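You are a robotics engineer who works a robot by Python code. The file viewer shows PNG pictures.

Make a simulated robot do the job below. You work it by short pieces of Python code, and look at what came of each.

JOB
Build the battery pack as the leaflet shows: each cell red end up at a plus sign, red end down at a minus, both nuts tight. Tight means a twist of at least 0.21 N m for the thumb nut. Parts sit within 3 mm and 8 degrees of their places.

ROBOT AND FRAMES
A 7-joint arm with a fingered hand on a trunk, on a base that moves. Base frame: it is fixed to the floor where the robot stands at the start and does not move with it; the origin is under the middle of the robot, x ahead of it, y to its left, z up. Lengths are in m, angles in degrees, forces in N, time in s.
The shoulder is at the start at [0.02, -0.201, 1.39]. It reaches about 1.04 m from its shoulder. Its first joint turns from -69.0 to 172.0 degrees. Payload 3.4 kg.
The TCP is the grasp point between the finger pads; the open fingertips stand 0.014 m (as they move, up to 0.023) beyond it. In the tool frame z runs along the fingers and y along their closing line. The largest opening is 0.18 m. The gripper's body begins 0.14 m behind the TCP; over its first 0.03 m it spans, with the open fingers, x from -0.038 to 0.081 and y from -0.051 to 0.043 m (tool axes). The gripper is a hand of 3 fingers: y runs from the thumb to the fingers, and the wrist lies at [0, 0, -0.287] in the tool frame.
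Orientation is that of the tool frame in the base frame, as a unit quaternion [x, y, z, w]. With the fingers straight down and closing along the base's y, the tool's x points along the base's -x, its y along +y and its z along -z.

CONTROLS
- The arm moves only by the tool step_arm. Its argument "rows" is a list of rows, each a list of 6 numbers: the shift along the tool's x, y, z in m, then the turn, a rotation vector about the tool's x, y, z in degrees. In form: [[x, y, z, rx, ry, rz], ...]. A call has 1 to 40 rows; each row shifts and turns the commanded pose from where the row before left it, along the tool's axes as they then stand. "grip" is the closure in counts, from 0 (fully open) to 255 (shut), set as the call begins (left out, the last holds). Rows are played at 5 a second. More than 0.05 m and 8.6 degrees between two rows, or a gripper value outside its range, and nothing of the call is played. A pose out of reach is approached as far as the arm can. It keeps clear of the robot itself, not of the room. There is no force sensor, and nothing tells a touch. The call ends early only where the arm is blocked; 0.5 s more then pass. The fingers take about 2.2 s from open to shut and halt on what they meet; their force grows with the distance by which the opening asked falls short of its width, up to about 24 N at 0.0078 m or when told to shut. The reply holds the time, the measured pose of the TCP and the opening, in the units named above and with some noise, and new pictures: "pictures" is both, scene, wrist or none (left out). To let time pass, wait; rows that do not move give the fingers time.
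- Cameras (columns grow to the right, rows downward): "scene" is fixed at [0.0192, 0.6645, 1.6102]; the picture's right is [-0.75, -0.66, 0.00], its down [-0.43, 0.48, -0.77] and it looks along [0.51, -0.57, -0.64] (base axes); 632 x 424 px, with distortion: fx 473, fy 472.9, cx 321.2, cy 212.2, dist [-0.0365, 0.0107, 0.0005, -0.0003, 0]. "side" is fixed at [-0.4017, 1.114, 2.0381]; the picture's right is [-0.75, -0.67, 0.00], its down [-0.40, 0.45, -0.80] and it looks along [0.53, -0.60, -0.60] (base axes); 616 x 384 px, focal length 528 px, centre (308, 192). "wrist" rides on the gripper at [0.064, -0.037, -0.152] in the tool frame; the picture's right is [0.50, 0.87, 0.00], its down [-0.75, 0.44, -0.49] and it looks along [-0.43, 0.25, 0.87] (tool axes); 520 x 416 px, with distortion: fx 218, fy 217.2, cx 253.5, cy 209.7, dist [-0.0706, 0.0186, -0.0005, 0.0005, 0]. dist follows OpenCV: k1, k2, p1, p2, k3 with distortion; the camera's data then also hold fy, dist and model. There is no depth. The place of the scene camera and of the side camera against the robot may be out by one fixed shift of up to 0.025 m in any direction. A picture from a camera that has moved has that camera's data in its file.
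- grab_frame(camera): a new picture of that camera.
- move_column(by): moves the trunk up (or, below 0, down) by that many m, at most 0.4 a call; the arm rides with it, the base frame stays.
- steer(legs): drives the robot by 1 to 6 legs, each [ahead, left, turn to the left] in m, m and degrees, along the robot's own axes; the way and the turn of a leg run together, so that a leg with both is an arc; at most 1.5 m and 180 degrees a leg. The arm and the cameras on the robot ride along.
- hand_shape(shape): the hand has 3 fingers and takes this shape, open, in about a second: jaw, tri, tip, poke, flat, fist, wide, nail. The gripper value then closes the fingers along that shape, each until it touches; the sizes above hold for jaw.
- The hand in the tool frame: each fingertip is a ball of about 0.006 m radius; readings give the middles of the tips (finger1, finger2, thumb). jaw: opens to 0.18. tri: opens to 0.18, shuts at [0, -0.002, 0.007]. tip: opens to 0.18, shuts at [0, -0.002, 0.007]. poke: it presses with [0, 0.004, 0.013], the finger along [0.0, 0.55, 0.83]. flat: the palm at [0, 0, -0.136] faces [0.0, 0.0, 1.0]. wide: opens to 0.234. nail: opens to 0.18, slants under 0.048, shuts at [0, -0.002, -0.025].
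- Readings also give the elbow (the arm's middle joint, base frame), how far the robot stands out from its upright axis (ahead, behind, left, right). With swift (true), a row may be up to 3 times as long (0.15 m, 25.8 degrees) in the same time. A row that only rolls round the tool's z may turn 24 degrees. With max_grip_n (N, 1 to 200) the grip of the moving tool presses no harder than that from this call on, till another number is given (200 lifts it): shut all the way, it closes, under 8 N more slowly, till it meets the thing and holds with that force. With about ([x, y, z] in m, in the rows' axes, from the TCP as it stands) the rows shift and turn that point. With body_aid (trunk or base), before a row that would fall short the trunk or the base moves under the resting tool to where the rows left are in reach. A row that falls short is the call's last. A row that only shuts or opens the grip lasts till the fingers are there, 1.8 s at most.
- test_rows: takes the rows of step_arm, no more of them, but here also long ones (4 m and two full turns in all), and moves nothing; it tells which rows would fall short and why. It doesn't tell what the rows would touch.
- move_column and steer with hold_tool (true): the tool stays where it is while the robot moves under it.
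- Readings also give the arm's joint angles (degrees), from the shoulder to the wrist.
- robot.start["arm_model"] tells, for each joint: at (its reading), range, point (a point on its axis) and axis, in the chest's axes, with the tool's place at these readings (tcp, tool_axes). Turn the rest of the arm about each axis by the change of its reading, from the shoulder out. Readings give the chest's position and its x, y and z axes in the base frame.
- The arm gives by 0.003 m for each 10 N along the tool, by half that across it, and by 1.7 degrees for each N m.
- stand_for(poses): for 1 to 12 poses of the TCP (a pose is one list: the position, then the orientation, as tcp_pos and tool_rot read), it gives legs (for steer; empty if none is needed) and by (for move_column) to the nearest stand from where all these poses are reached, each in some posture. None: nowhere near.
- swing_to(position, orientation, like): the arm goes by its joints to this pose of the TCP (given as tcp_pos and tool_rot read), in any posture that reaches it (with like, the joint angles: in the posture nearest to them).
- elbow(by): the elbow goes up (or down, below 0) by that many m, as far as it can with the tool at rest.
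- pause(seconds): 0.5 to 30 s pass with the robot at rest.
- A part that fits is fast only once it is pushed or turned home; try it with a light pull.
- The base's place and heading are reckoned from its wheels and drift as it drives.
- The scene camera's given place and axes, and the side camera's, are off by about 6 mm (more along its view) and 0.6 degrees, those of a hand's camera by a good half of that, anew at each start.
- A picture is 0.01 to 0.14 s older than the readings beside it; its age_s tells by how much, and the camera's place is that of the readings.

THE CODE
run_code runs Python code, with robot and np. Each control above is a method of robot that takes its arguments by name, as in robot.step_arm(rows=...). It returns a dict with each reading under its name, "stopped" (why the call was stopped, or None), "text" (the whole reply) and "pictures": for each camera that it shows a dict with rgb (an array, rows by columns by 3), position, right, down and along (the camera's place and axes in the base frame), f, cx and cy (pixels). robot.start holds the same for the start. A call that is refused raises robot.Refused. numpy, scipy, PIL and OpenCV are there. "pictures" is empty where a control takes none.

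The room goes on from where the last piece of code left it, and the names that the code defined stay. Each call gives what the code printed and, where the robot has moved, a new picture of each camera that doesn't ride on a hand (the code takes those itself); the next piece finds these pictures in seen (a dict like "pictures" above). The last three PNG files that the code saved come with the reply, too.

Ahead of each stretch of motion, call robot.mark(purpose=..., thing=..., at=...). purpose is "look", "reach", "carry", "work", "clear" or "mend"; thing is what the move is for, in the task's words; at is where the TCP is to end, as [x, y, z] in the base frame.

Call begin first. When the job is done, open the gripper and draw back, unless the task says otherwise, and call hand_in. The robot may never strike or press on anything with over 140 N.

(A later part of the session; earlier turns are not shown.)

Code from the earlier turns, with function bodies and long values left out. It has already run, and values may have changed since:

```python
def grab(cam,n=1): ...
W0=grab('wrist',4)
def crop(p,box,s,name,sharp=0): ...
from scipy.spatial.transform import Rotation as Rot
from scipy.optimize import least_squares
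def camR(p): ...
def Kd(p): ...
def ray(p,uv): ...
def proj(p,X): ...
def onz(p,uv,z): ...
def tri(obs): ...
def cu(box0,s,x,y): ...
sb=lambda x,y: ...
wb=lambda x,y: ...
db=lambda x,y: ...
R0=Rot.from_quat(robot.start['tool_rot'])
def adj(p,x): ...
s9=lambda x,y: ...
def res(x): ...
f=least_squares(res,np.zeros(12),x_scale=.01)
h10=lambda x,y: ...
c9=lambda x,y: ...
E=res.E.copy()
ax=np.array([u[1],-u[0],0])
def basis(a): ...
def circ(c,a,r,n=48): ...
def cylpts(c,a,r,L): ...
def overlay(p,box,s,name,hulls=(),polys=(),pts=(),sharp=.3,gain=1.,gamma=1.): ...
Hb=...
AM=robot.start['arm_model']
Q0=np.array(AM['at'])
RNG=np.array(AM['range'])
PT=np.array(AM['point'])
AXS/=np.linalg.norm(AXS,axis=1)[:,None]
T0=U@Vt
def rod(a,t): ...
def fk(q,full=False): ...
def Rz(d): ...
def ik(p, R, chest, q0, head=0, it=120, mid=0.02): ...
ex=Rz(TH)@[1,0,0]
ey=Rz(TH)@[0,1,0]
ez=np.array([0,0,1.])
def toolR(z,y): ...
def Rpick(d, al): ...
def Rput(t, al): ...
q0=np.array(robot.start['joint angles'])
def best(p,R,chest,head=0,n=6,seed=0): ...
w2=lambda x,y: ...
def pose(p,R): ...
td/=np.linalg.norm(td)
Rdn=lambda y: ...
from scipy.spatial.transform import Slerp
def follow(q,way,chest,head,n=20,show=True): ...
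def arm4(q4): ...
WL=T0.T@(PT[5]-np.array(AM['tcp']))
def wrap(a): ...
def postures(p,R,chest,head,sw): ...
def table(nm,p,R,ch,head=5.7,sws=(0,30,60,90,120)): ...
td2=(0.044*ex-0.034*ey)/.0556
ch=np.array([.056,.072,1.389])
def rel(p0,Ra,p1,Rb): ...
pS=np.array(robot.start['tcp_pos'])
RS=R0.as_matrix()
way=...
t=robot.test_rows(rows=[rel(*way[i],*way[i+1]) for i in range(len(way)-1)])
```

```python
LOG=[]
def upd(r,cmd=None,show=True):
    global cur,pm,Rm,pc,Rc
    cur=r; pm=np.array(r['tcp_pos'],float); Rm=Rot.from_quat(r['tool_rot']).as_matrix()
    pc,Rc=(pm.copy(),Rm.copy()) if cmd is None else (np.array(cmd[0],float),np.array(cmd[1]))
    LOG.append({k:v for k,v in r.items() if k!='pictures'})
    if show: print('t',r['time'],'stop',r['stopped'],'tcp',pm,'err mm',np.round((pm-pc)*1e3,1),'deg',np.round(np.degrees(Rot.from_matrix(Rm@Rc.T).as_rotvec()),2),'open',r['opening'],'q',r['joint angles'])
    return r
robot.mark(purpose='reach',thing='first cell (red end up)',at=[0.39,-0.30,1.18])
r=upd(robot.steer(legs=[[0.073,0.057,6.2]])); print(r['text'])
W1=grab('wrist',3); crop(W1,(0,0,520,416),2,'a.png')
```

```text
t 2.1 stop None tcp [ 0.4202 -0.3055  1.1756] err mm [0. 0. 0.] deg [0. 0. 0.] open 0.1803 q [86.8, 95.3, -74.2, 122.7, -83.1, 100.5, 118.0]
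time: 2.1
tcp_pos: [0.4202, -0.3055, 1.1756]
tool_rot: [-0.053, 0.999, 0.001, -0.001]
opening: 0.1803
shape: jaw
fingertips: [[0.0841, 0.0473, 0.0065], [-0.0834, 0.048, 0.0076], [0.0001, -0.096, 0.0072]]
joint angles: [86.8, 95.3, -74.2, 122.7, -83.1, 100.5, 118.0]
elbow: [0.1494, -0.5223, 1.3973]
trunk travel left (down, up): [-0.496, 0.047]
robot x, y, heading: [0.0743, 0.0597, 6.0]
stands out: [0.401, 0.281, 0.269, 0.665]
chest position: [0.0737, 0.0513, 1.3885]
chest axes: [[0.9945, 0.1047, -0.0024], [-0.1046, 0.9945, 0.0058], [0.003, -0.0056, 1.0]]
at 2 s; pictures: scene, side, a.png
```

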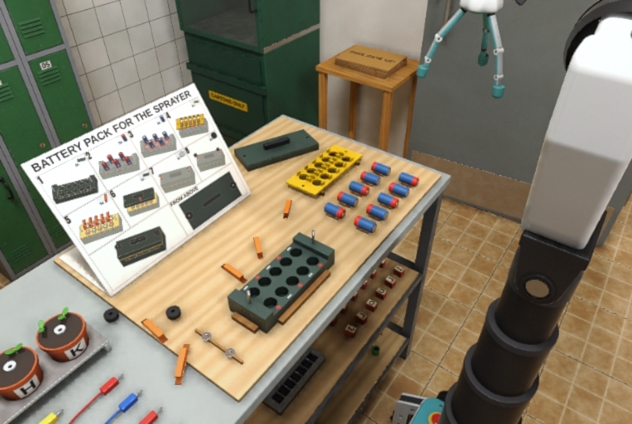

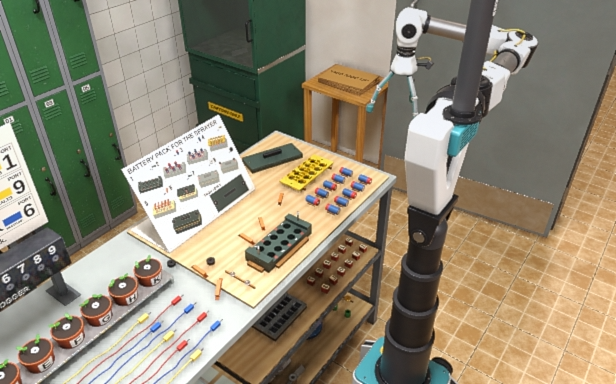

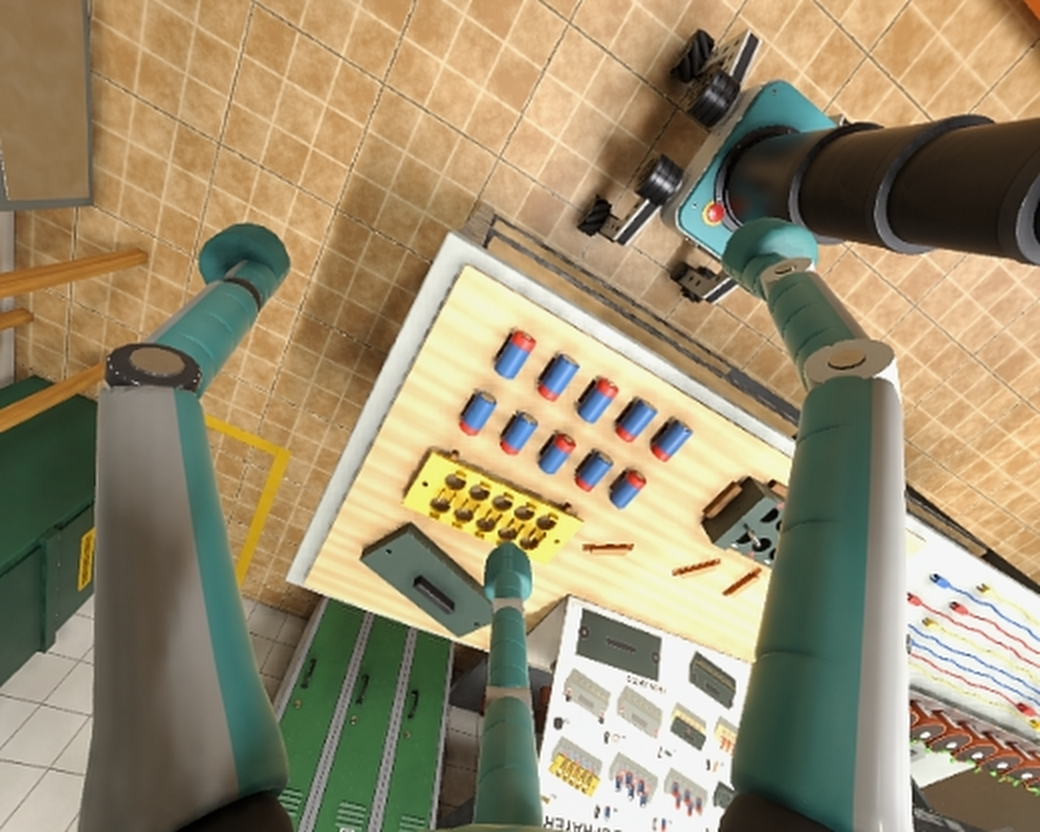

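```python
S1=grab('scene',4); D1=grab('side',4)
def chest(): 
    A=np.array(cur['chest axes'],float).T; U,_,Vt=np.linalg.svd(A); return np.array(cur['chest position'],float),U@Vt
def fkw(q):
    c,A=chest(); p,R=fk(q); return c+A@p,A@R
print(fkw(cur['joint angles'])[0]-pm)
ch=chest()[0]
AL=28
pre=E[7]-ex*.075+ez*.13
table('pre',pre,Rpick(ex,AL+10),ch,6.0)
table('grasp',E[7]+ex*.012+ez*.01,Rpick(ex,AL),ch,6.0)
def jpath(qa,qb,n=10):
    for s in np.linspace(0,1,n+1):
        q=np.array(qa)*(1-s)+np.array(qb)*s; p,R=fkw(q); print(np.round(p,3),np.round(R[:,2],2),np.round(R[:,1],2))
s=postures(pre,Rpick(ex,AL+10),ch,6.0,45); print(s)
jpath(cur['joint angles'],s[1])
```

```text
[-0.0024  0.0056  0.0028]
pre
grasp
   0 [-43. -12.  11. 119.] [[-135.0, 19.0, -52.0], [45.0, -19.0, 128.0]]
   30 [-45.  14.  -4. 119.] [[147.0, 15.0, 45.0], [-33.0, -15.0, -135.0]]
   60 [-39.  40. -22. 119.] [[121.0, 34.0, 90.0], [-59.0, -34.0, -90.0]]
   90 [-15.  61. -56. 119.] [[123.0, 55.0, 110.0], [-57.0, -55.0, -70.0]]
   120 [  42.   62. -121.  119.] [[131.0, 75.0, 127.0], [-49.0, -75.0, -53.0]]
[]
Traceback (most recent call last):
  File "code14", line 17, in <module>
    jpath(cur['joint angles'],s[1])
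                              ~^^^
IndexError: list index out of range
at 2 s; pictures: none, as the robot has not moved
```

```python
pre=E[7]-ex*.035+ez*.075
table('pre',pre,Rpick(ex,AL),ch,6.0)
s=postures(pre,Rpick(ex,AL),ch,6.0,60); print(s)
jpath(cur['joint angles'],s[1])
```

```text
pre
   30 [-55.   3.   3. 132.] [[-175.0, 15.0, 0.0], [5.0, -15.0, -180.0]]
   60 [-55.  31. -10. 132.] [[126.0, 28.0, 75.0], [-54.0, -28.0, -105.0]]
   90 [-43.  57. -30. 132.] [[119.0, 51.0, 99.0], [-61.0, -51.0, -81.0]]
   120 [ 14.  72. -95. 132.] [[124.0, 74.0, 116.0], [-56.0, -74.0, -64.0]]
[array([-54.5113,  30.5903,  -9.5599, 131.6514, 126.3847,  27.6708,  74.5457]), array([ -54.5113,   30.5903,   -9.5599,  131.6514,  -53.593 ,  -27.6737, -105.4754])]
[ 0.418 -0.3    1.178] [-0. -0. -1.] [-0.11  0.99 -0.  ]
[ 0.438 -0.21   1.143] [ 0.    0.17 -0.99] [-0.58  0.8   0.14]
[ 0.436 -0.112  1.115] [-0.03  0.39 -0.92] [-0.87  0.43  0.22]
[ 0.421 -0.018  1.105] [-0.07  0.62 -0.78] [-0.99  0.06  0.14]
[0.408 0.061 1.115] [-0.07  0.81 -0.58] [-0.99 -0.14 -0.07]
[0.411 0.113 1.136] [ 0.01  0.94 -0.35] [-0.94 -0.11 -0.34]
[0.434 0.13  1.151] [ 0.2   0.97 -0.15] [-0.83  0.08 -0.55]
[0.47  0.107 1.144] [ 0.45  0.89 -0.05] [-0.66  0.29 -0.69]
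[0.499 0.046 1.102] [ 0.7   0.7  -0.08] [-0.46  0.37 -0.81]
[ 0.496 -0.049  1.032] [ 0.87  0.43 -0.24] [-0.37  0.23 -0.9 ]
[ 0.439 -0.165  0.952] [ 0.88  0.09 -0.47] [-0.47 -0.04 -0.88]
at 2 s; pictures: none, as the robot has not moved
```

```python
def arm_ik(w,want,qg):
    s=PT[1]; n=(w-s)/np.linalg.norm(w-s); want=want-n*(want@n); want/=np.linalg.norm(want)
    def r(q):
        e,ww,_=arm4(q); v=e-s; v=v-n*(v@n); return np.r_[ww-w,0.2*(v/np.linalg.norm(v)-want)]
    o=least_squares(r,np.clip(qg,RNG[:4,0]+.1,RNG[:4,1]-.1),bounds=(RNG[:4,0],RNG[:4,1]),x_scale=50); return o.x,o.cost
def design(qa,qb,n=10):
    ea,wa,_=arm4(qa[:4]); eb,wb_,_=arm4(qb[:4]); q=np.array(qa[:4]); out=[]
    for s in np.linspace(0,1,n+1):
        q,c=arm_ik(wa+(wb_-wa)*s,ea+(eb-ea)*s-PT[1],q); qq=np.r_[q,np.array(qa[4:])*(1-s)+np.array(qb[4:])*s]
        out.append(qq); p,R=fkw(qq); print(np.round(qq),np.round(p,3),np.round(R[:,2],2),np.round(R[:,1],2),'%.1e'%c)
    return out
qb=postures(pre,Rpick(ex,AL),ch,6.0,70)[1]
qs=design(np.array(cur['joint angles']),qb)
```

```text
[ 87.  95. -74. 123. -83. 100. 118.] [ 0.418 -0.3    1.178] [-0. -0. -1.] [-0.11  0.99 -0.  ] 0.0e+00
[ 108.   98. -100.  129.  -81.   87.   97.] [ 0.414 -0.228  1.151] [ 0.07  0.2  -0.98] [-0.51  0.85  0.13] 6.6e-25
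[ 119.  101. -117.  134.  -78.   73.   75.] [ 0.402 -0.152  1.139] [ 0.12  0.42 -0.9 ] [-0.81  0.57  0.16] 5.4e-18
[ 126.  105. -132.  138.  -76.   60.   54.] [ 0.388 -0.079  1.144] [ 0.15  0.63 -0.76] [-0.95  0.29  0.06] 6.7e-23
[ 131.  110. -145.  141.  -73.   46.   33.] [ 0.38  -0.02   1.163] [ 0.2   0.8  -0.57] [-0.98  0.14 -0.14] 1.5e-18
[ 124.  115. -147.  144.  -71.   33.   11.] [ 0.389 -0.006  1.18 ] [ 0.33  0.85 -0.41] [-0.91  0.18 -0.37] 1.7e-04
[ 115.  120. -147.  144.  -68.   19.  -10.] [ 0.423 -0.037  1.179] [ 0.53  0.78 -0.32] [-0.76  0.28 -0.59] 9.5e-04
[ 108.  125. -147.  144.  -66.    6.  -31.] [ 0.451 -0.092  1.166] [ 0.72  0.63 -0.29] [-0.56  0.29 -0.78] 2.5e-03
[ 100.  128. -147.  144.  -63.   -8.  -53.] [ 0.465 -0.161  1.147] [ 0.85  0.42 -0.31] [-0.4   0.14 -0.91] 5.1e-03
[  93.  130. -147.  144.  -61.  -22.  -74.] [ 0.463 -0.234  1.125] [ 0.92  0.18 -0.35] [-0.33 -0.14 -0.93] 8.8e-03
[  87.  128. -147.  143.  -58.  -35.  -95.] [ 0.446 -0.308  1.096] [ 0.91 -0.04 -0.41] [-0.38 -0.48 -0.79] 1.4e-02
at 2 s; pictures: none, as the robot has not moved
```

```python
for sw in (95,110,125):
    qb=postures(pre,Rpick(ex,AL),ch,6.0,sw)[1]; print(sw,np.round(qb)); jpath(cur['joint angles'],qb,8)
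```

```text
95 [-38.  61. -36. 132. -60. -55. -78.]
[ 0.418 -0.3    1.178] [-0. -0. -1.] [-0.11  0.99 -0.  ]
[ 0.446 -0.205  1.13 ] [ 0.04  0.22 -0.97] [-0.58  0.8   0.16]
[ 0.454 -0.107  1.097] [ 0.06  0.47 -0.88] [-0.87  0.46  0.19]
[ 0.454 -0.023  1.083] [ 0.11  0.69 -0.71] [-0.98  0.19  0.03]
[0.46  0.034 1.082] [ 0.23  0.83 -0.52] [-0.97  0.12 -0.23]
[0.477 0.052 1.079] [ 0.42  0.84 -0.35] [-0.84  0.21 -0.49]
[0.494 0.024 1.057] [ 0.64  0.71 -0.29] [-0.65  0.3  -0.7 ]
[ 0.491 -0.046  1.012] [ 0.83  0.45 -0.34] [-0.47  0.23 -0.85]
[ 0.446 -0.148  0.956] [ 0.88  0.09 -0.47] [-0.47 -0.04 -0.88]
110 [-13.  70. -65. 132. -58. -66. -70.]
[ 0.418 -0.3    1.178] [-0. -0. -1.] [-0.11  0.99 -0.  ]
[ 0.447 -0.208  1.13 ] [ 0.06  0.24 -0.97] [-0.54  0.82  0.17]
[ 0.461 -0.117  1.098] [ 0.1   0.48 -0.87] [-0.83  0.53  0.19]
[ 0.468 -0.042  1.083] [ 0.17  0.68 -0.72] [-0.95  0.3   0.05]
[0.479 0.007 1.076] [ 0.3   0.78 -0.54] [-0.95  0.23 -0.2 ]
[0.494 0.02  1.066] [ 0.48  0.78 -0.4 ] [-0.84  0.28 -0.46]
[ 0.505 -0.004  1.042] [ 0.68  0.65 -0.34] [-0.66  0.33 -0.68]
[ 0.495 -0.061  1.002] [ 0.83  0.41 -0.38] [-0.49  0.23 -0.84]
[ 0.45  -0.142  0.955] [ 0.88  0.09 -0.47] [-0.47 -0.04 -0.88]
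125 [  28.   71. -110.  132.  -55.  -77.  -61.]
[ 0.418 -0.3    1.178] [-0. -0. -1.] [-0.11  0.99 -0.  ]
[ 0.449 -0.203  1.129] [ 0.06  0.26 -0.96] [-0.52  0.83  0.19]
[ 0.465 -0.111  1.099] [ 0.12  0.51 -0.85] [-0.79  0.56  0.22]
[ 0.477 -0.039  1.086] [ 0.21  0.69 -0.69] [-0.93  0.37  0.09]
[0.492 0.004 1.077] [ 0.35  0.77 -0.53] [-0.94  0.32 -0.15]
[0.507 0.012 1.062] [ 0.52  0.74 -0.41] [-0.84  0.37 -0.4 ]
[ 0.513 -0.013  1.033] [ 0.7   0.61 -0.37] [-0.67  0.39 -0.64]
[ 0.499 -0.065  0.993] [ 0.83  0.38 -0.4 ] [-0.51  0.26 -0.82]
[ 0.454 -0.136  0.953] [ 0.88  0.09 -0.47] [-0.47 -0.04 -0.88]
at 2 s; pictures: none, as the robot has not moved
```

```python
from scipy.interpolate import PchipInterpolator
def plan(way,v=0.04,a=7.8,start=None,nmin=1):
    p0,Ra=(pc,Rc) if start is None else start
    P=[np.array(p0)]+[np.array(w[0],float) for w in way]; Rs=[Ra]+[w[1] for w in way]
    c=[0.]
    for i in range(len(way)):
        vv=way[i][2] if len(way[i])>2 else v
        d=np.linalg.norm(P[i+1]-P[i]); an=np.degrees(Rot.from_matrix(Rs[i].T@Rs[i+1]).magnitude())
        c.append(c[-1]+max(d/vv,an/a,.3))
    c=np.array(c); sl=Slerp(c,Rot.from_matrix(Rs)); pi=PchipInterpolator(c,np.array(P))
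    n=max(nmin,int(np.ceil(c[-1])))
    while True:
        w=np.ones(n)
        if n>=5: w[0]=w[-1]=.55
        s=np.clip(np.r_[0,np.cumsum(w)]/w.sum()*c[-1],0,c[-1]); pp=pi(s); RR=sl(s).as_matrix()
        rows=[rel(pp[i],RR[i],pp[i+1],RR[i+1]) for i in range(n)]; A=np.array(rows)
        if np.linalg.norm(A[:,:3],axis=1).max()<=min(.049,v*1.25) and np.linalg.norm(A[:,3:],axis=1).max()<=8.5: break
        n+=1
    return rows,pp,RR
def go(way,v=0.04,a=7.8,nmin=1,hold=0,test=True,show=True,**kw):
    rows,pp,RR=plan(way,v,a,nmin=nmin); rows=rows+[[0]*6]*hold
    assert len(rows)<=40,len(rows)
    if test:
        t=robot.test_rows(rows=rows)
        if 'would fall short' in t and not str(t['would fall short']).startswith('no'): raise Exception(t['text'])
    r=robot.step_arm(rows=rows,**kw)
    upd(r,None if r['stopped'] else (pp[-1],RR[-1]),show)
    return r
def tst(way,**k):
    rows,_,_=plan(way,**k); t=robot.test_rows(rows=rows); print(len(rows),t['text'].split('\n')[0]); return t
Rmid=toolR([.4,.2,-.89],[-.7,.65,0]); pmid=np.array([.47,-.2,1.07])
print(tst([(pmid,Rmid)]))
```

```text
7 every row is in reach
{'stopped': None, 'text': 'every row is in reach\nfingertips at the last pose, as now bent (base frame): [[0.388, -0.218, 1.023], [0.49, -0.108, 1.094], [0.537, -0.267, 1.08]]', 'every row is in reach': '', 'fingertips at the last pose, as now bent (base frame)': [[0.388, -0.218, 1.023], [0.49, -0.108, 1.094], [0.537, -0.267, 1.08]], 'pictures': {}}
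at 2 s; pictures: scene, side
```

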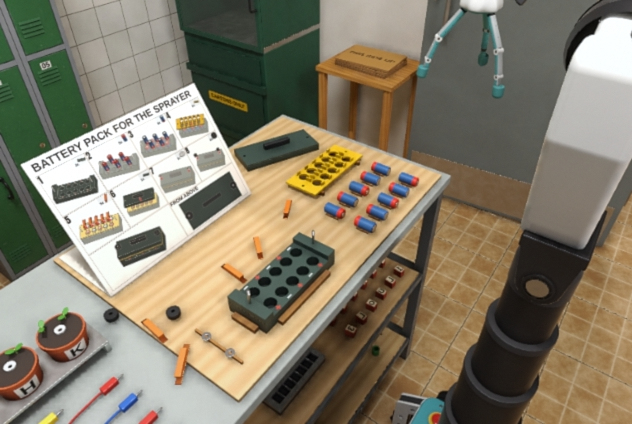

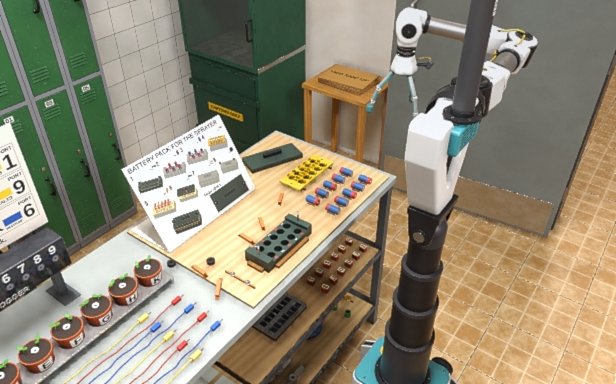

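```python
robot.mark(purpose='reach',thing='first cell (red end up)',at=[float(v) for v in E[7]+ex*.012+ez*.008])
r=go([(pmid,Rmid)],a=6.5,grip=195); print(r['text'])
VIEWS=[]
def snap(n=3,side=False):
    v={'w':grab('wrist',n),'s':grab('scene',n),'p':pm.copy(),'R':Rm.copy(),'tips':np.array(cur['fingertips']),'q':cur['joint angles'],'t':cur['time']}
    if side: v['d']=grab('side',n)
    for k in 'wsd':
        if k in v: v[k].pop('all')
    VIEWS.append(v); return v
v=snap(side=True); crop(v['w'],(0,0,520,416),2,'a.png'); crop(v['s'],(330,40,530,200),6,'b.png',.5)
```

```text
t 5.0 stop None tcp [ 0.4679 -0.1984  1.0727] err mm [-2.1  1.6  2.7] deg [-0.22  0.06 -0.32] open 0.0413 q [76.7, 97.9, -86.6, 137.6, -106.9, 57.4, 95.1]
time: 5.0
tcp_pos: [0.4679, -0.1984, 1.0727]
tool_rot: [-0.371, 0.9, 0.014, 0.229]
opening: 0.0413
shape: jaw
fingertips: [[0.0239, 0.0126, 0.0069], [-0.0239, 0.0136, 0.007], [-0.0006, -0.0274, 0.0065]]
joint angles: [76.7, 97.9, -86.6, 137.6, -106.9, 57.4, 95.1]
elbow: [0.1337, -0.5253, 1.3963]
joints allow a turn about the tool's z of: [80.0, -260.0]
trunk travel left (down, up): [-0.496, 0.047]
robot x, y, heading: [0.0743, 0.0595, 6.0]
stands out: [0.397, 0.281, 0.269, 0.667]
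chest position: [0.0736, 0.0512, 1.3885]
chest axes: [[0.9945, 0.1047, -0.0023], [-0.1047, 0.9945, 0.0057], [0.0029, -0.0054, 1.0]]
at 5 s; pictures: scene, side, a.png, b.png
```

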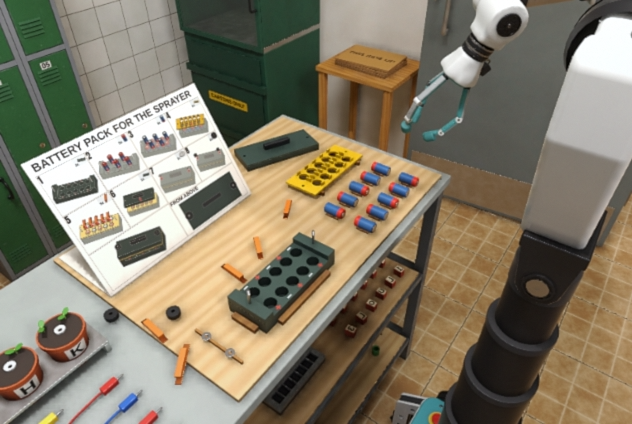

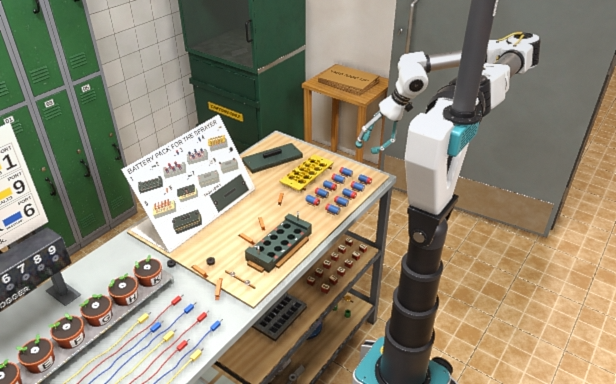

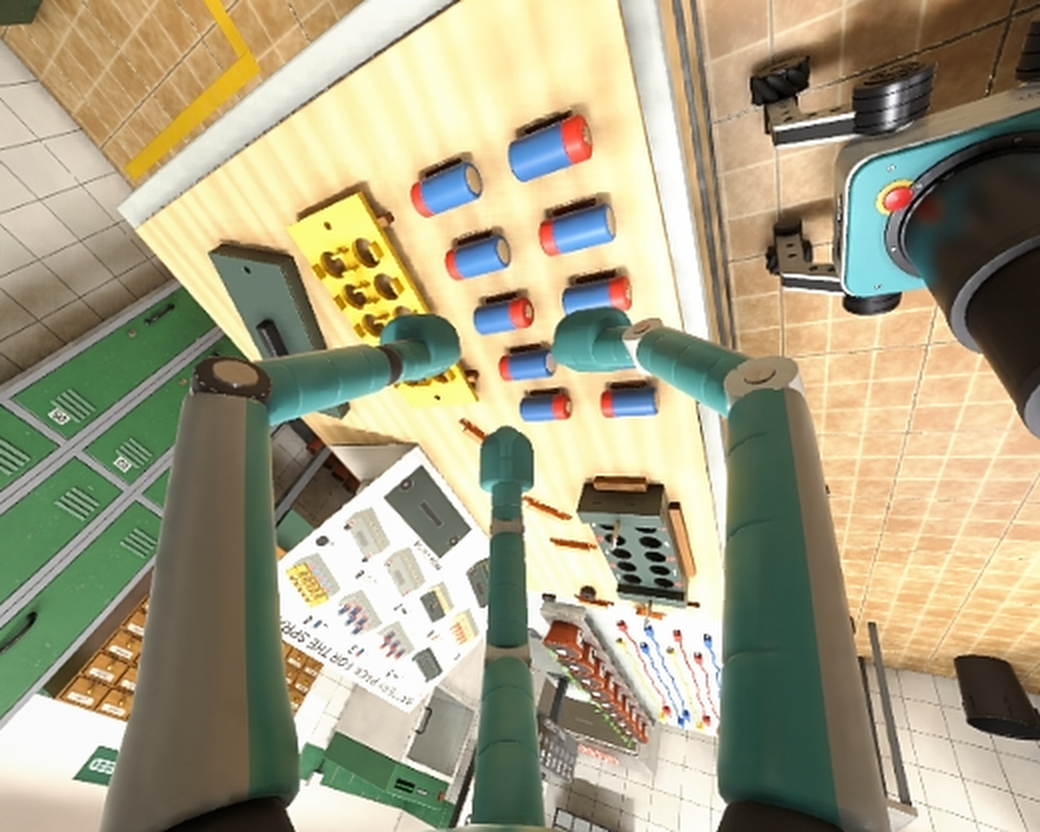

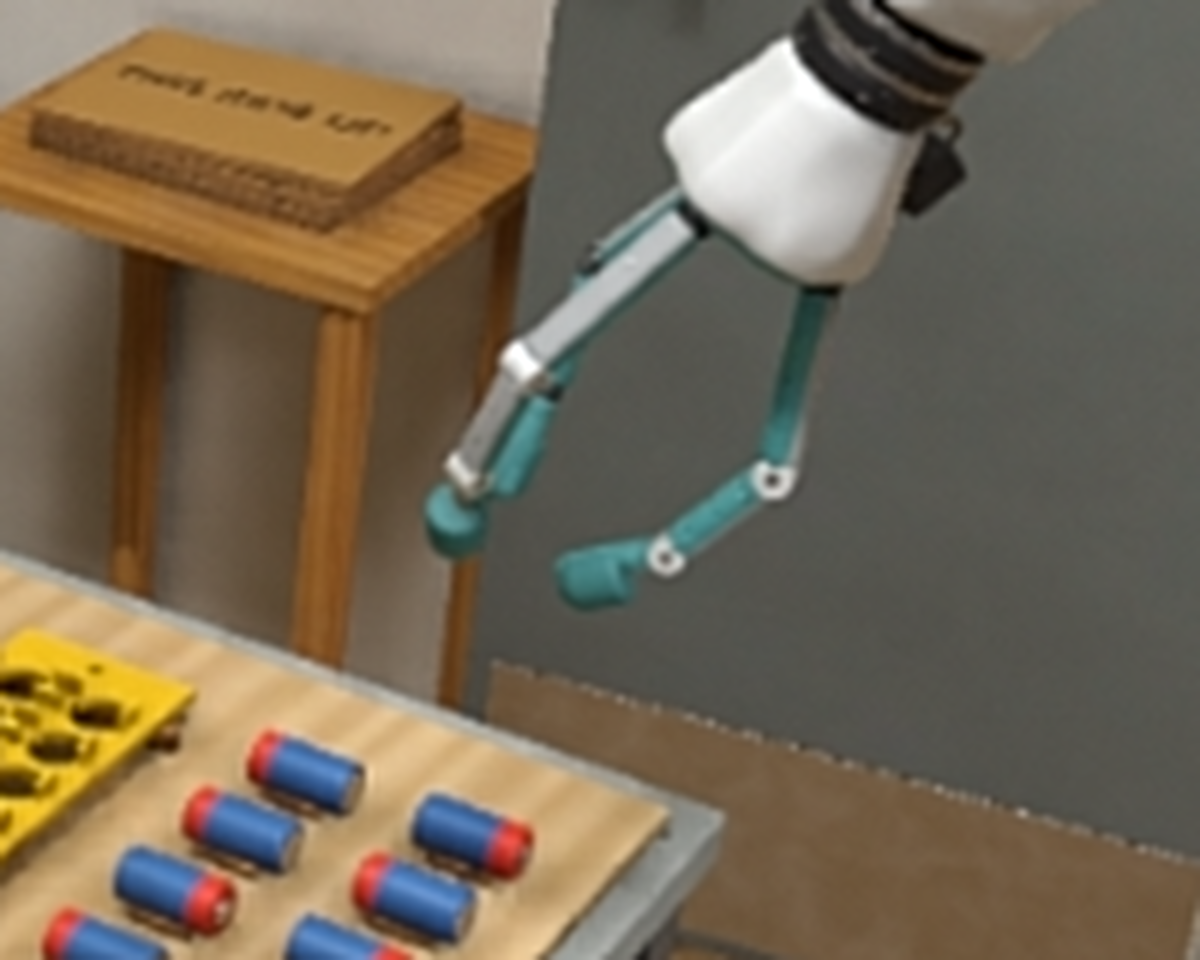

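```python
XS=f.x[:6].copy()
def Sc(p): return adj(p,XS)
v=VIEWS[-1]; s=Sc(v['s'])
def onplane(p,uv,p0,n):
    d=ray(p,uv); return p['position']+d*((p0-p['position'])@n/(d@n))
b6=lambda x,y:cu((330,40),6,x,y)
e1=np.array([np.cos(np.radians(30)),np.sin(np.radians(30)),0]); n1=Rm@np.cross(e1,ez)
for nm,uv in [('base',b6(818,290)),('k1',b6(773,480)),('k2',b6(666,557)),('padend',b6(560,585))]:
    X=onplane(s,uv,pm+n1*0.006*np.sign((s['position']-pm)@n1)*(nm[0]=='k'),n1); l=Rm.T@(X-pm); print(nm,l@e1,l[2])
tips=v['tips']@Rm.T+pm
overlay(s,(380,90,480,160),10,'a.png',pts=[tips])
CL=[cylpts(e,ax,.012,.0465) for e in E]
overlay(v['w'],(170,40,370,320),4,'b.png',hulls=CL,pts=[tips],polys=[circ(h,ez,.013) for h in Hb])
overlay(W1,(190,140,410,310),6,'c.png',hulls=CL,polys=[circ(h,ez,.013) for h in Hb])
```

```text
base 0.03446781359700769 -0.13422661065702374
k1 0.06469247870341556 -0.07171629021853282
k2 0.05276148239266756 -0.02299243060066593
padend 0.028825746557981487 0.015179567399255271
at 5 s; pictures: a.png, b.png, c.png
```

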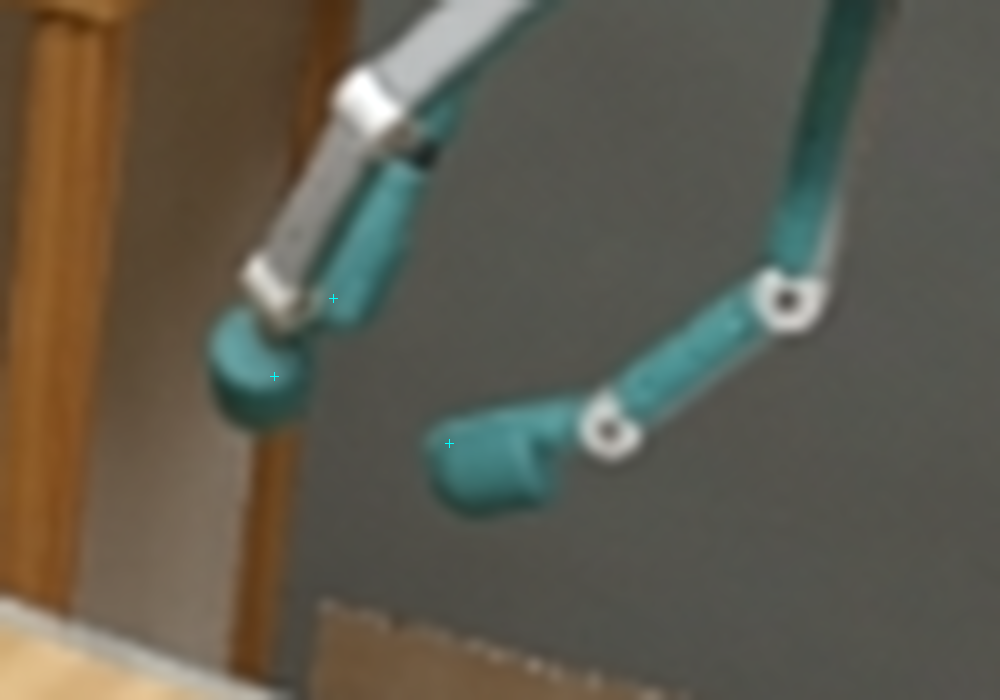

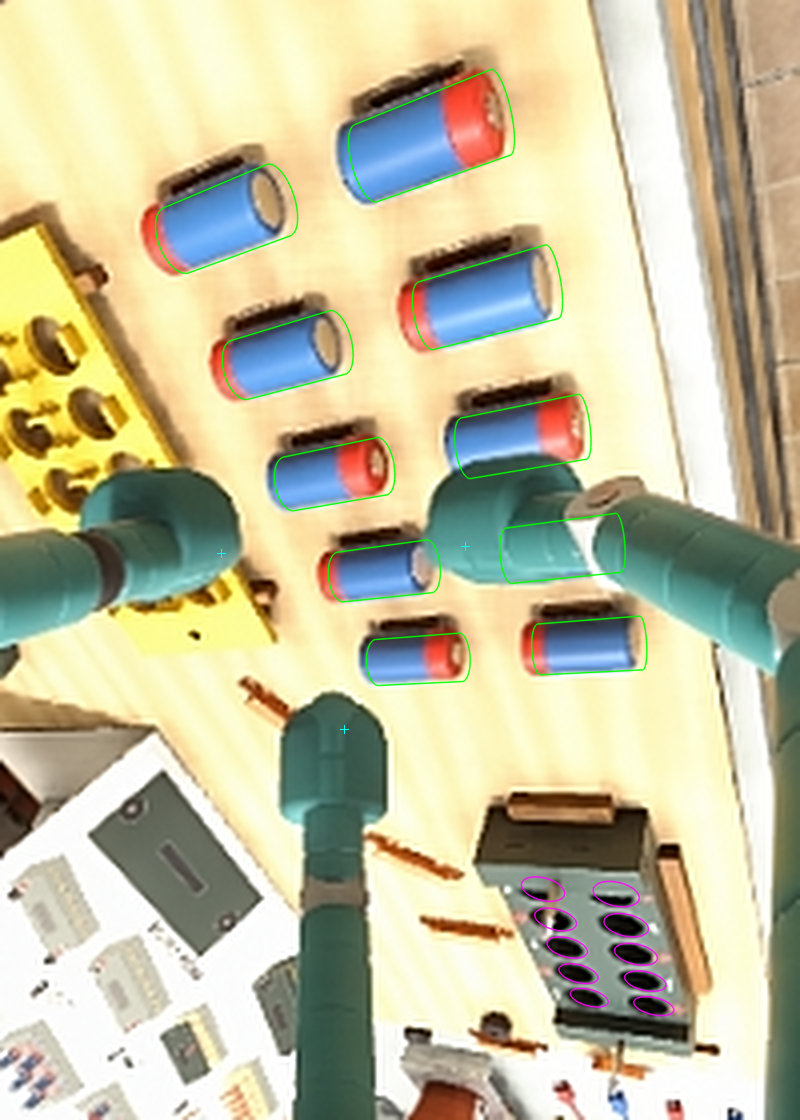

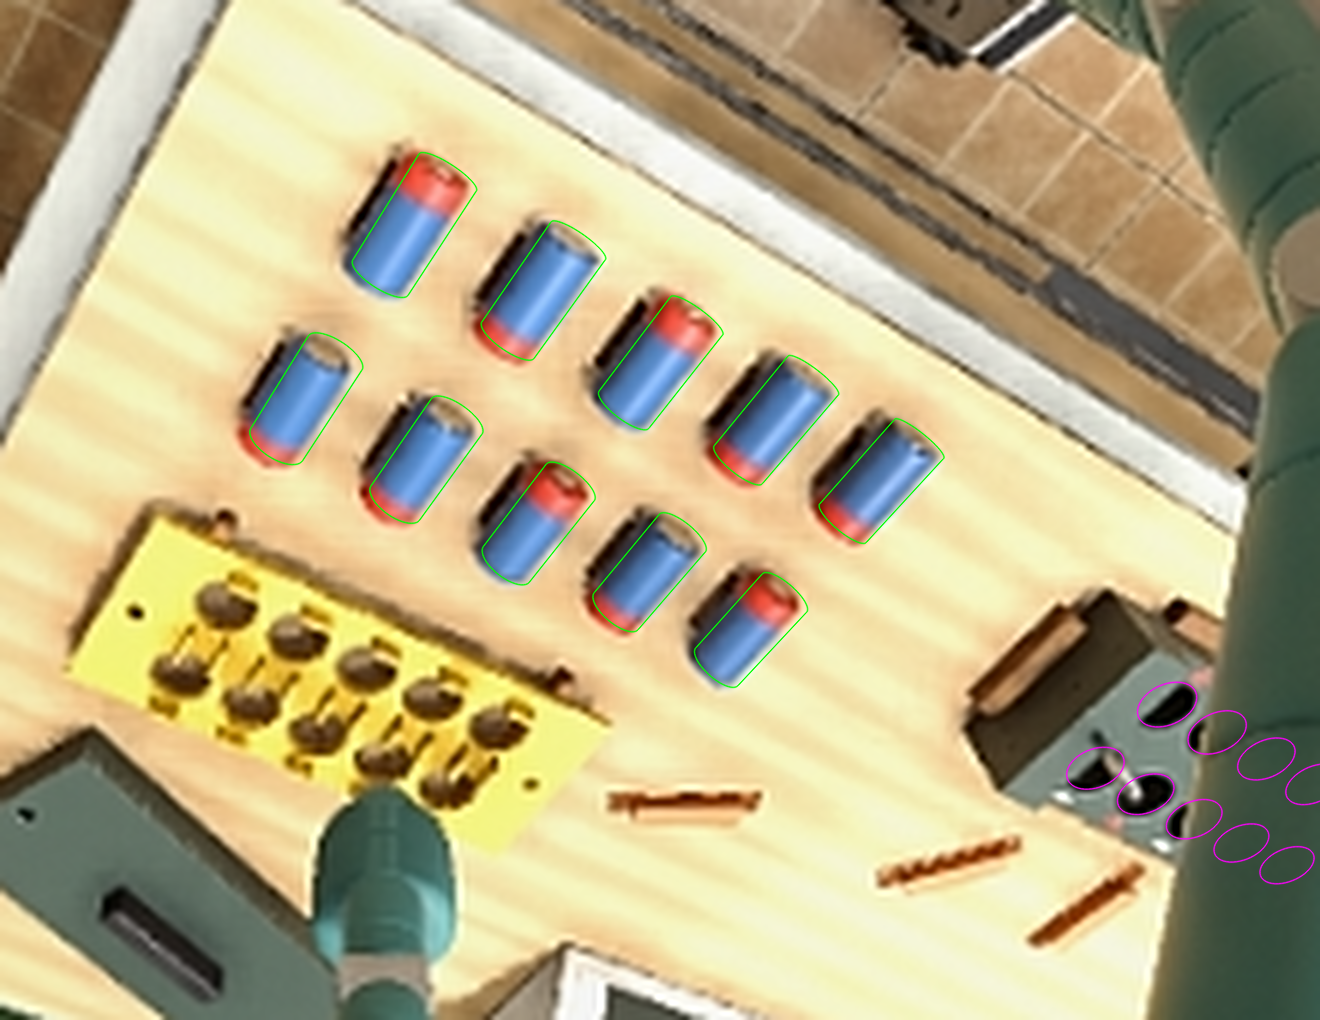

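```python
pre=E[7]-ex*.028+ez*.062
for sw in (80,100,115):
    qb=postures(pre,Rpick(ex,AL),ch,6.0,sw)[1]; print(sw,np.round(qb)); jpath(cur['joint angles'],qb,8)
```

```text
80 [-45.  50. -25. 129. -60. -44. -85.]
[ 0.467 -0.193  1.074] [ 0.4   0.19 -0.89] [-0.67  0.72 -0.15]
[ 0.448 -0.101  1.061] [ 0.32  0.43 -0.84] [-0.91  0.39 -0.14]
[ 0.427 -0.016  1.065] [ 0.25  0.65 -0.71] [-0.97  0.12 -0.23]
[0.416 0.05  1.083] [ 0.24  0.81 -0.53] [-0.92  0.01 -0.39]
[0.425 0.086 1.103] [ 0.32  0.88 -0.34] [-0.82  0.08 -0.57]
[0.452 0.084 1.108] [ 0.5   0.84 -0.2 ] [-0.66  0.22 -0.71]
[0.482 0.042 1.082] [ 0.7   0.69 -0.18] [-0.49  0.29 -0.82]
[ 0.49  -0.04   1.022] [ 0.86  0.43 -0.29] [-0.4  0.2 -0.9]
[ 0.45  -0.152  0.943] [ 0.88  0.09 -0.47] [-0.47 -0.04 -0.88]
100 [-25.  65. -51. 129. -59. -60. -73.]
[ 0.467 -0.193  1.074] [ 0.4   0.19 -0.89] [-0.67  0.72 -0.15]
[ 0.451 -0.109  1.063] [ 0.34  0.44 -0.83] [-0.89  0.44 -0.13]
[ 0.437 -0.036  1.066] [ 0.3   0.64 -0.71] [-0.95  0.22 -0.21]
[0.434 0.016 1.08 ] [ 0.32  0.78 -0.54] [-0.92  0.13 -0.36]
[0.446 0.042 1.091] [ 0.42  0.83 -0.38] [-0.83  0.17 -0.53]
[0.468 0.038 1.087] [ 0.57  0.78 -0.28] [-0.69  0.26 -0.68]
[0.489 0.003 1.059] [ 0.74  0.63 -0.26] [-0.53  0.29 -0.8 ]
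[ 0.49  -0.06   1.008] [ 0.86  0.39 -0.33] [-0.43  0.19 -0.88]
[ 0.455 -0.145  0.943] [ 0.88  0.09 -0.47] [-0.47 -0.04 -0.88]
115 [  8.  70. -88. 129. -56. -71. -65.]
[ 0.467 -0.193  1.074] [ 0.4   0.19 -0.89] [-0.67  0.72 -0.15]
[ 0.451 -0.108  1.064] [ 0.35  0.45 -0.82] [-0.87  0.47 -0.11]
[ 0.441 -0.04   1.07 ] [ 0.33  0.65 -0.69] [-0.94  0.29 -0.18]
[0.443 0.005 1.083] [ 0.37  0.77 -0.52] [-0.92  0.22 -0.32]
[0.459 0.023 1.09 ] [ 0.47  0.79 -0.38] [-0.84  0.27 -0.48]
[0.481 0.014 1.081] [ 0.62  0.73 -0.3 ] [-0.7   0.33 -0.63]
[ 0.497 -0.019  1.049] [ 0.76  0.58 -0.29] [-0.55  0.34 -0.77]
[ 0.493 -0.073  0.999] [ 0.86  0.36 -0.36] [-0.45  0.21 -0.87]
[ 0.46  -0.139  0.942] [ 0.88  0.09 -0.47] [-0.47 -0.04 -0.88]
at 5 s; pictures: none, as the robot has not moved
```

```python
qb=postures(pre,Rpick(ex,AL),ch,6.0,105)[1]
P=pose(pre,Rpick(ex,AL))
r=upd(robot.swing_to(position=P[:3],orientation=P[3:],like=[float(x) for x in qb]),(pre,Rpick(ex,AL))); print(r['text'])
v=snap(side=True); crop(v['w'],(0,0,520,416),2,'a.png'); crop(v['s'],(300,60,520,260),5,'b.png',.5)
```

```text
t 9.5 stop None tcp [ 0.4296 -0.1386  0.9474] err mm [-1.  -0.3 -0.3] deg [ 0.01 -0.02  0.26] open 0.0414 q [-19.4, 66.8, -62.0, 131.1, -62.1, -66.5, -71.4]
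time: 9.5
tcp_pos: [0.4296, -0.1386, 0.9474]
tool_rot: [0.637, -0.574, 0.345, -0.383]
opening: 0.0414
shape: jaw
fingertips: [[0.0239, 0.0126, 0.0069], [-0.0239, 0.0136, 0.007], [-0.0006, -0.0274, 0.0065]]
joint angles: [-19.4, 66.8, -62.0, 131.1, -62.1, -66.5, -71.4]
elbow: [0.1056, -0.483, 1.2179]
trunk travel left (down, up): [-0.496, 0.047]
robot x, y, heading: [0.0743, 0.0595, 6.0]
stands out: [0.364, 0.281, 0.269, 0.627]
chest position: [0.0727, 0.0533, 1.3899]
chest axes: [[0.9945, 0.1047, -0.0017], [-0.1046, 0.9945, 0.005], [0.0022, -0.0048, 1.0]]
at 10 s; pictures: scene, side, a.png, b.png
```

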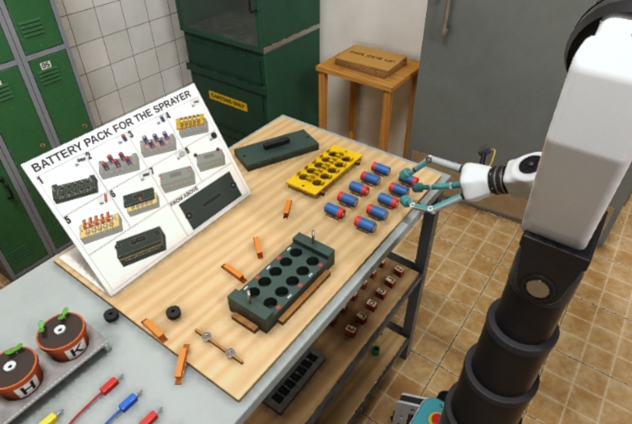

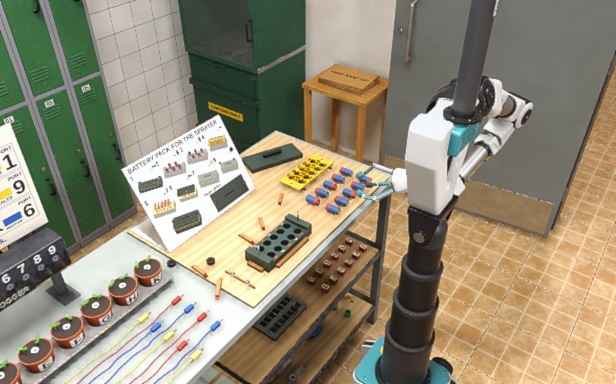

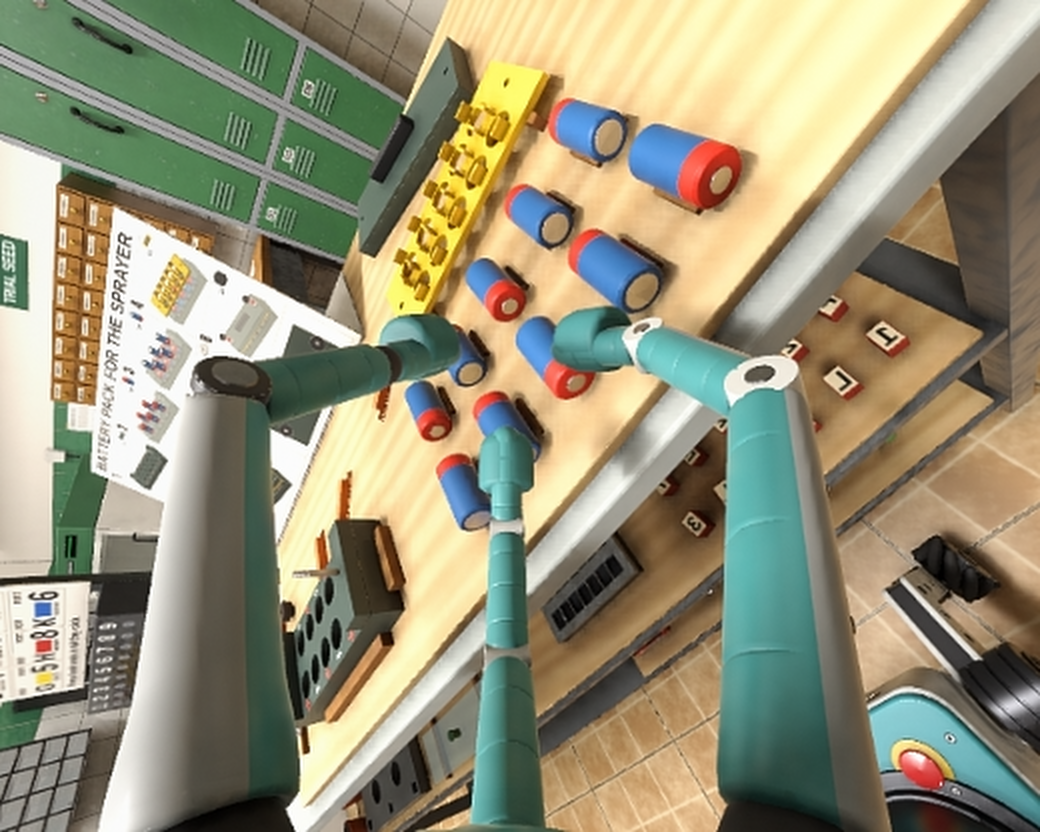

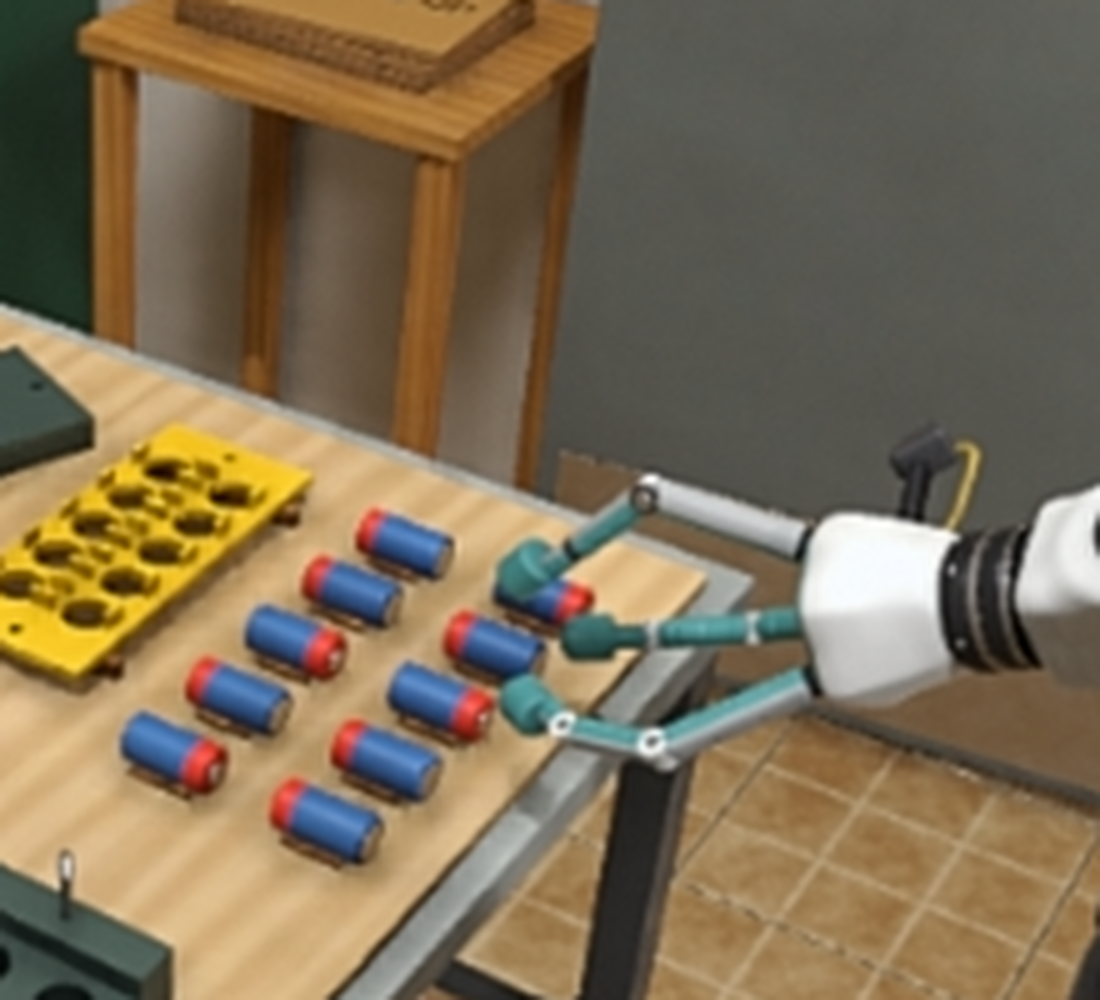

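```python
crop(v['w'],(265,40,385,165),9,'a.png',.3); crop(v['w'],(170,15,290,165),8,'b.png',.3); crop(v['w'],(130,240,220,380),8,'c.png',.3)
# nominal camera mount in the tool frame
for w,p,R in [(x['w'],x['p'],x['R']) for x in VIEWS]+[(W0,pS,RS)]:
    print(R.T@(w['position']-p),camR(w)@R)
```

```text
[ 0.0634 -0.039  -0.1508] [[ 0.4999  0.8661 -0.0004]
 [-0.7531  0.4344 -0.4941]
 [-0.4277  0.2473  0.8693]]
[ 0.0651 -0.0397 -0.1512] [[ 0.499   0.8666  0.0006]
 [-0.7548  0.435  -0.491 ]
 [-0.4258  0.2446  0.8712]]
[ 0.0623 -0.0381 -0.1527] [[ 0.502   0.8649  0.0007]
 [-0.7519  0.4369 -0.4936]
 [-0.4272  0.2472  0.8696]]
at 10 s; pictures: a.png, b.png, c.png
```

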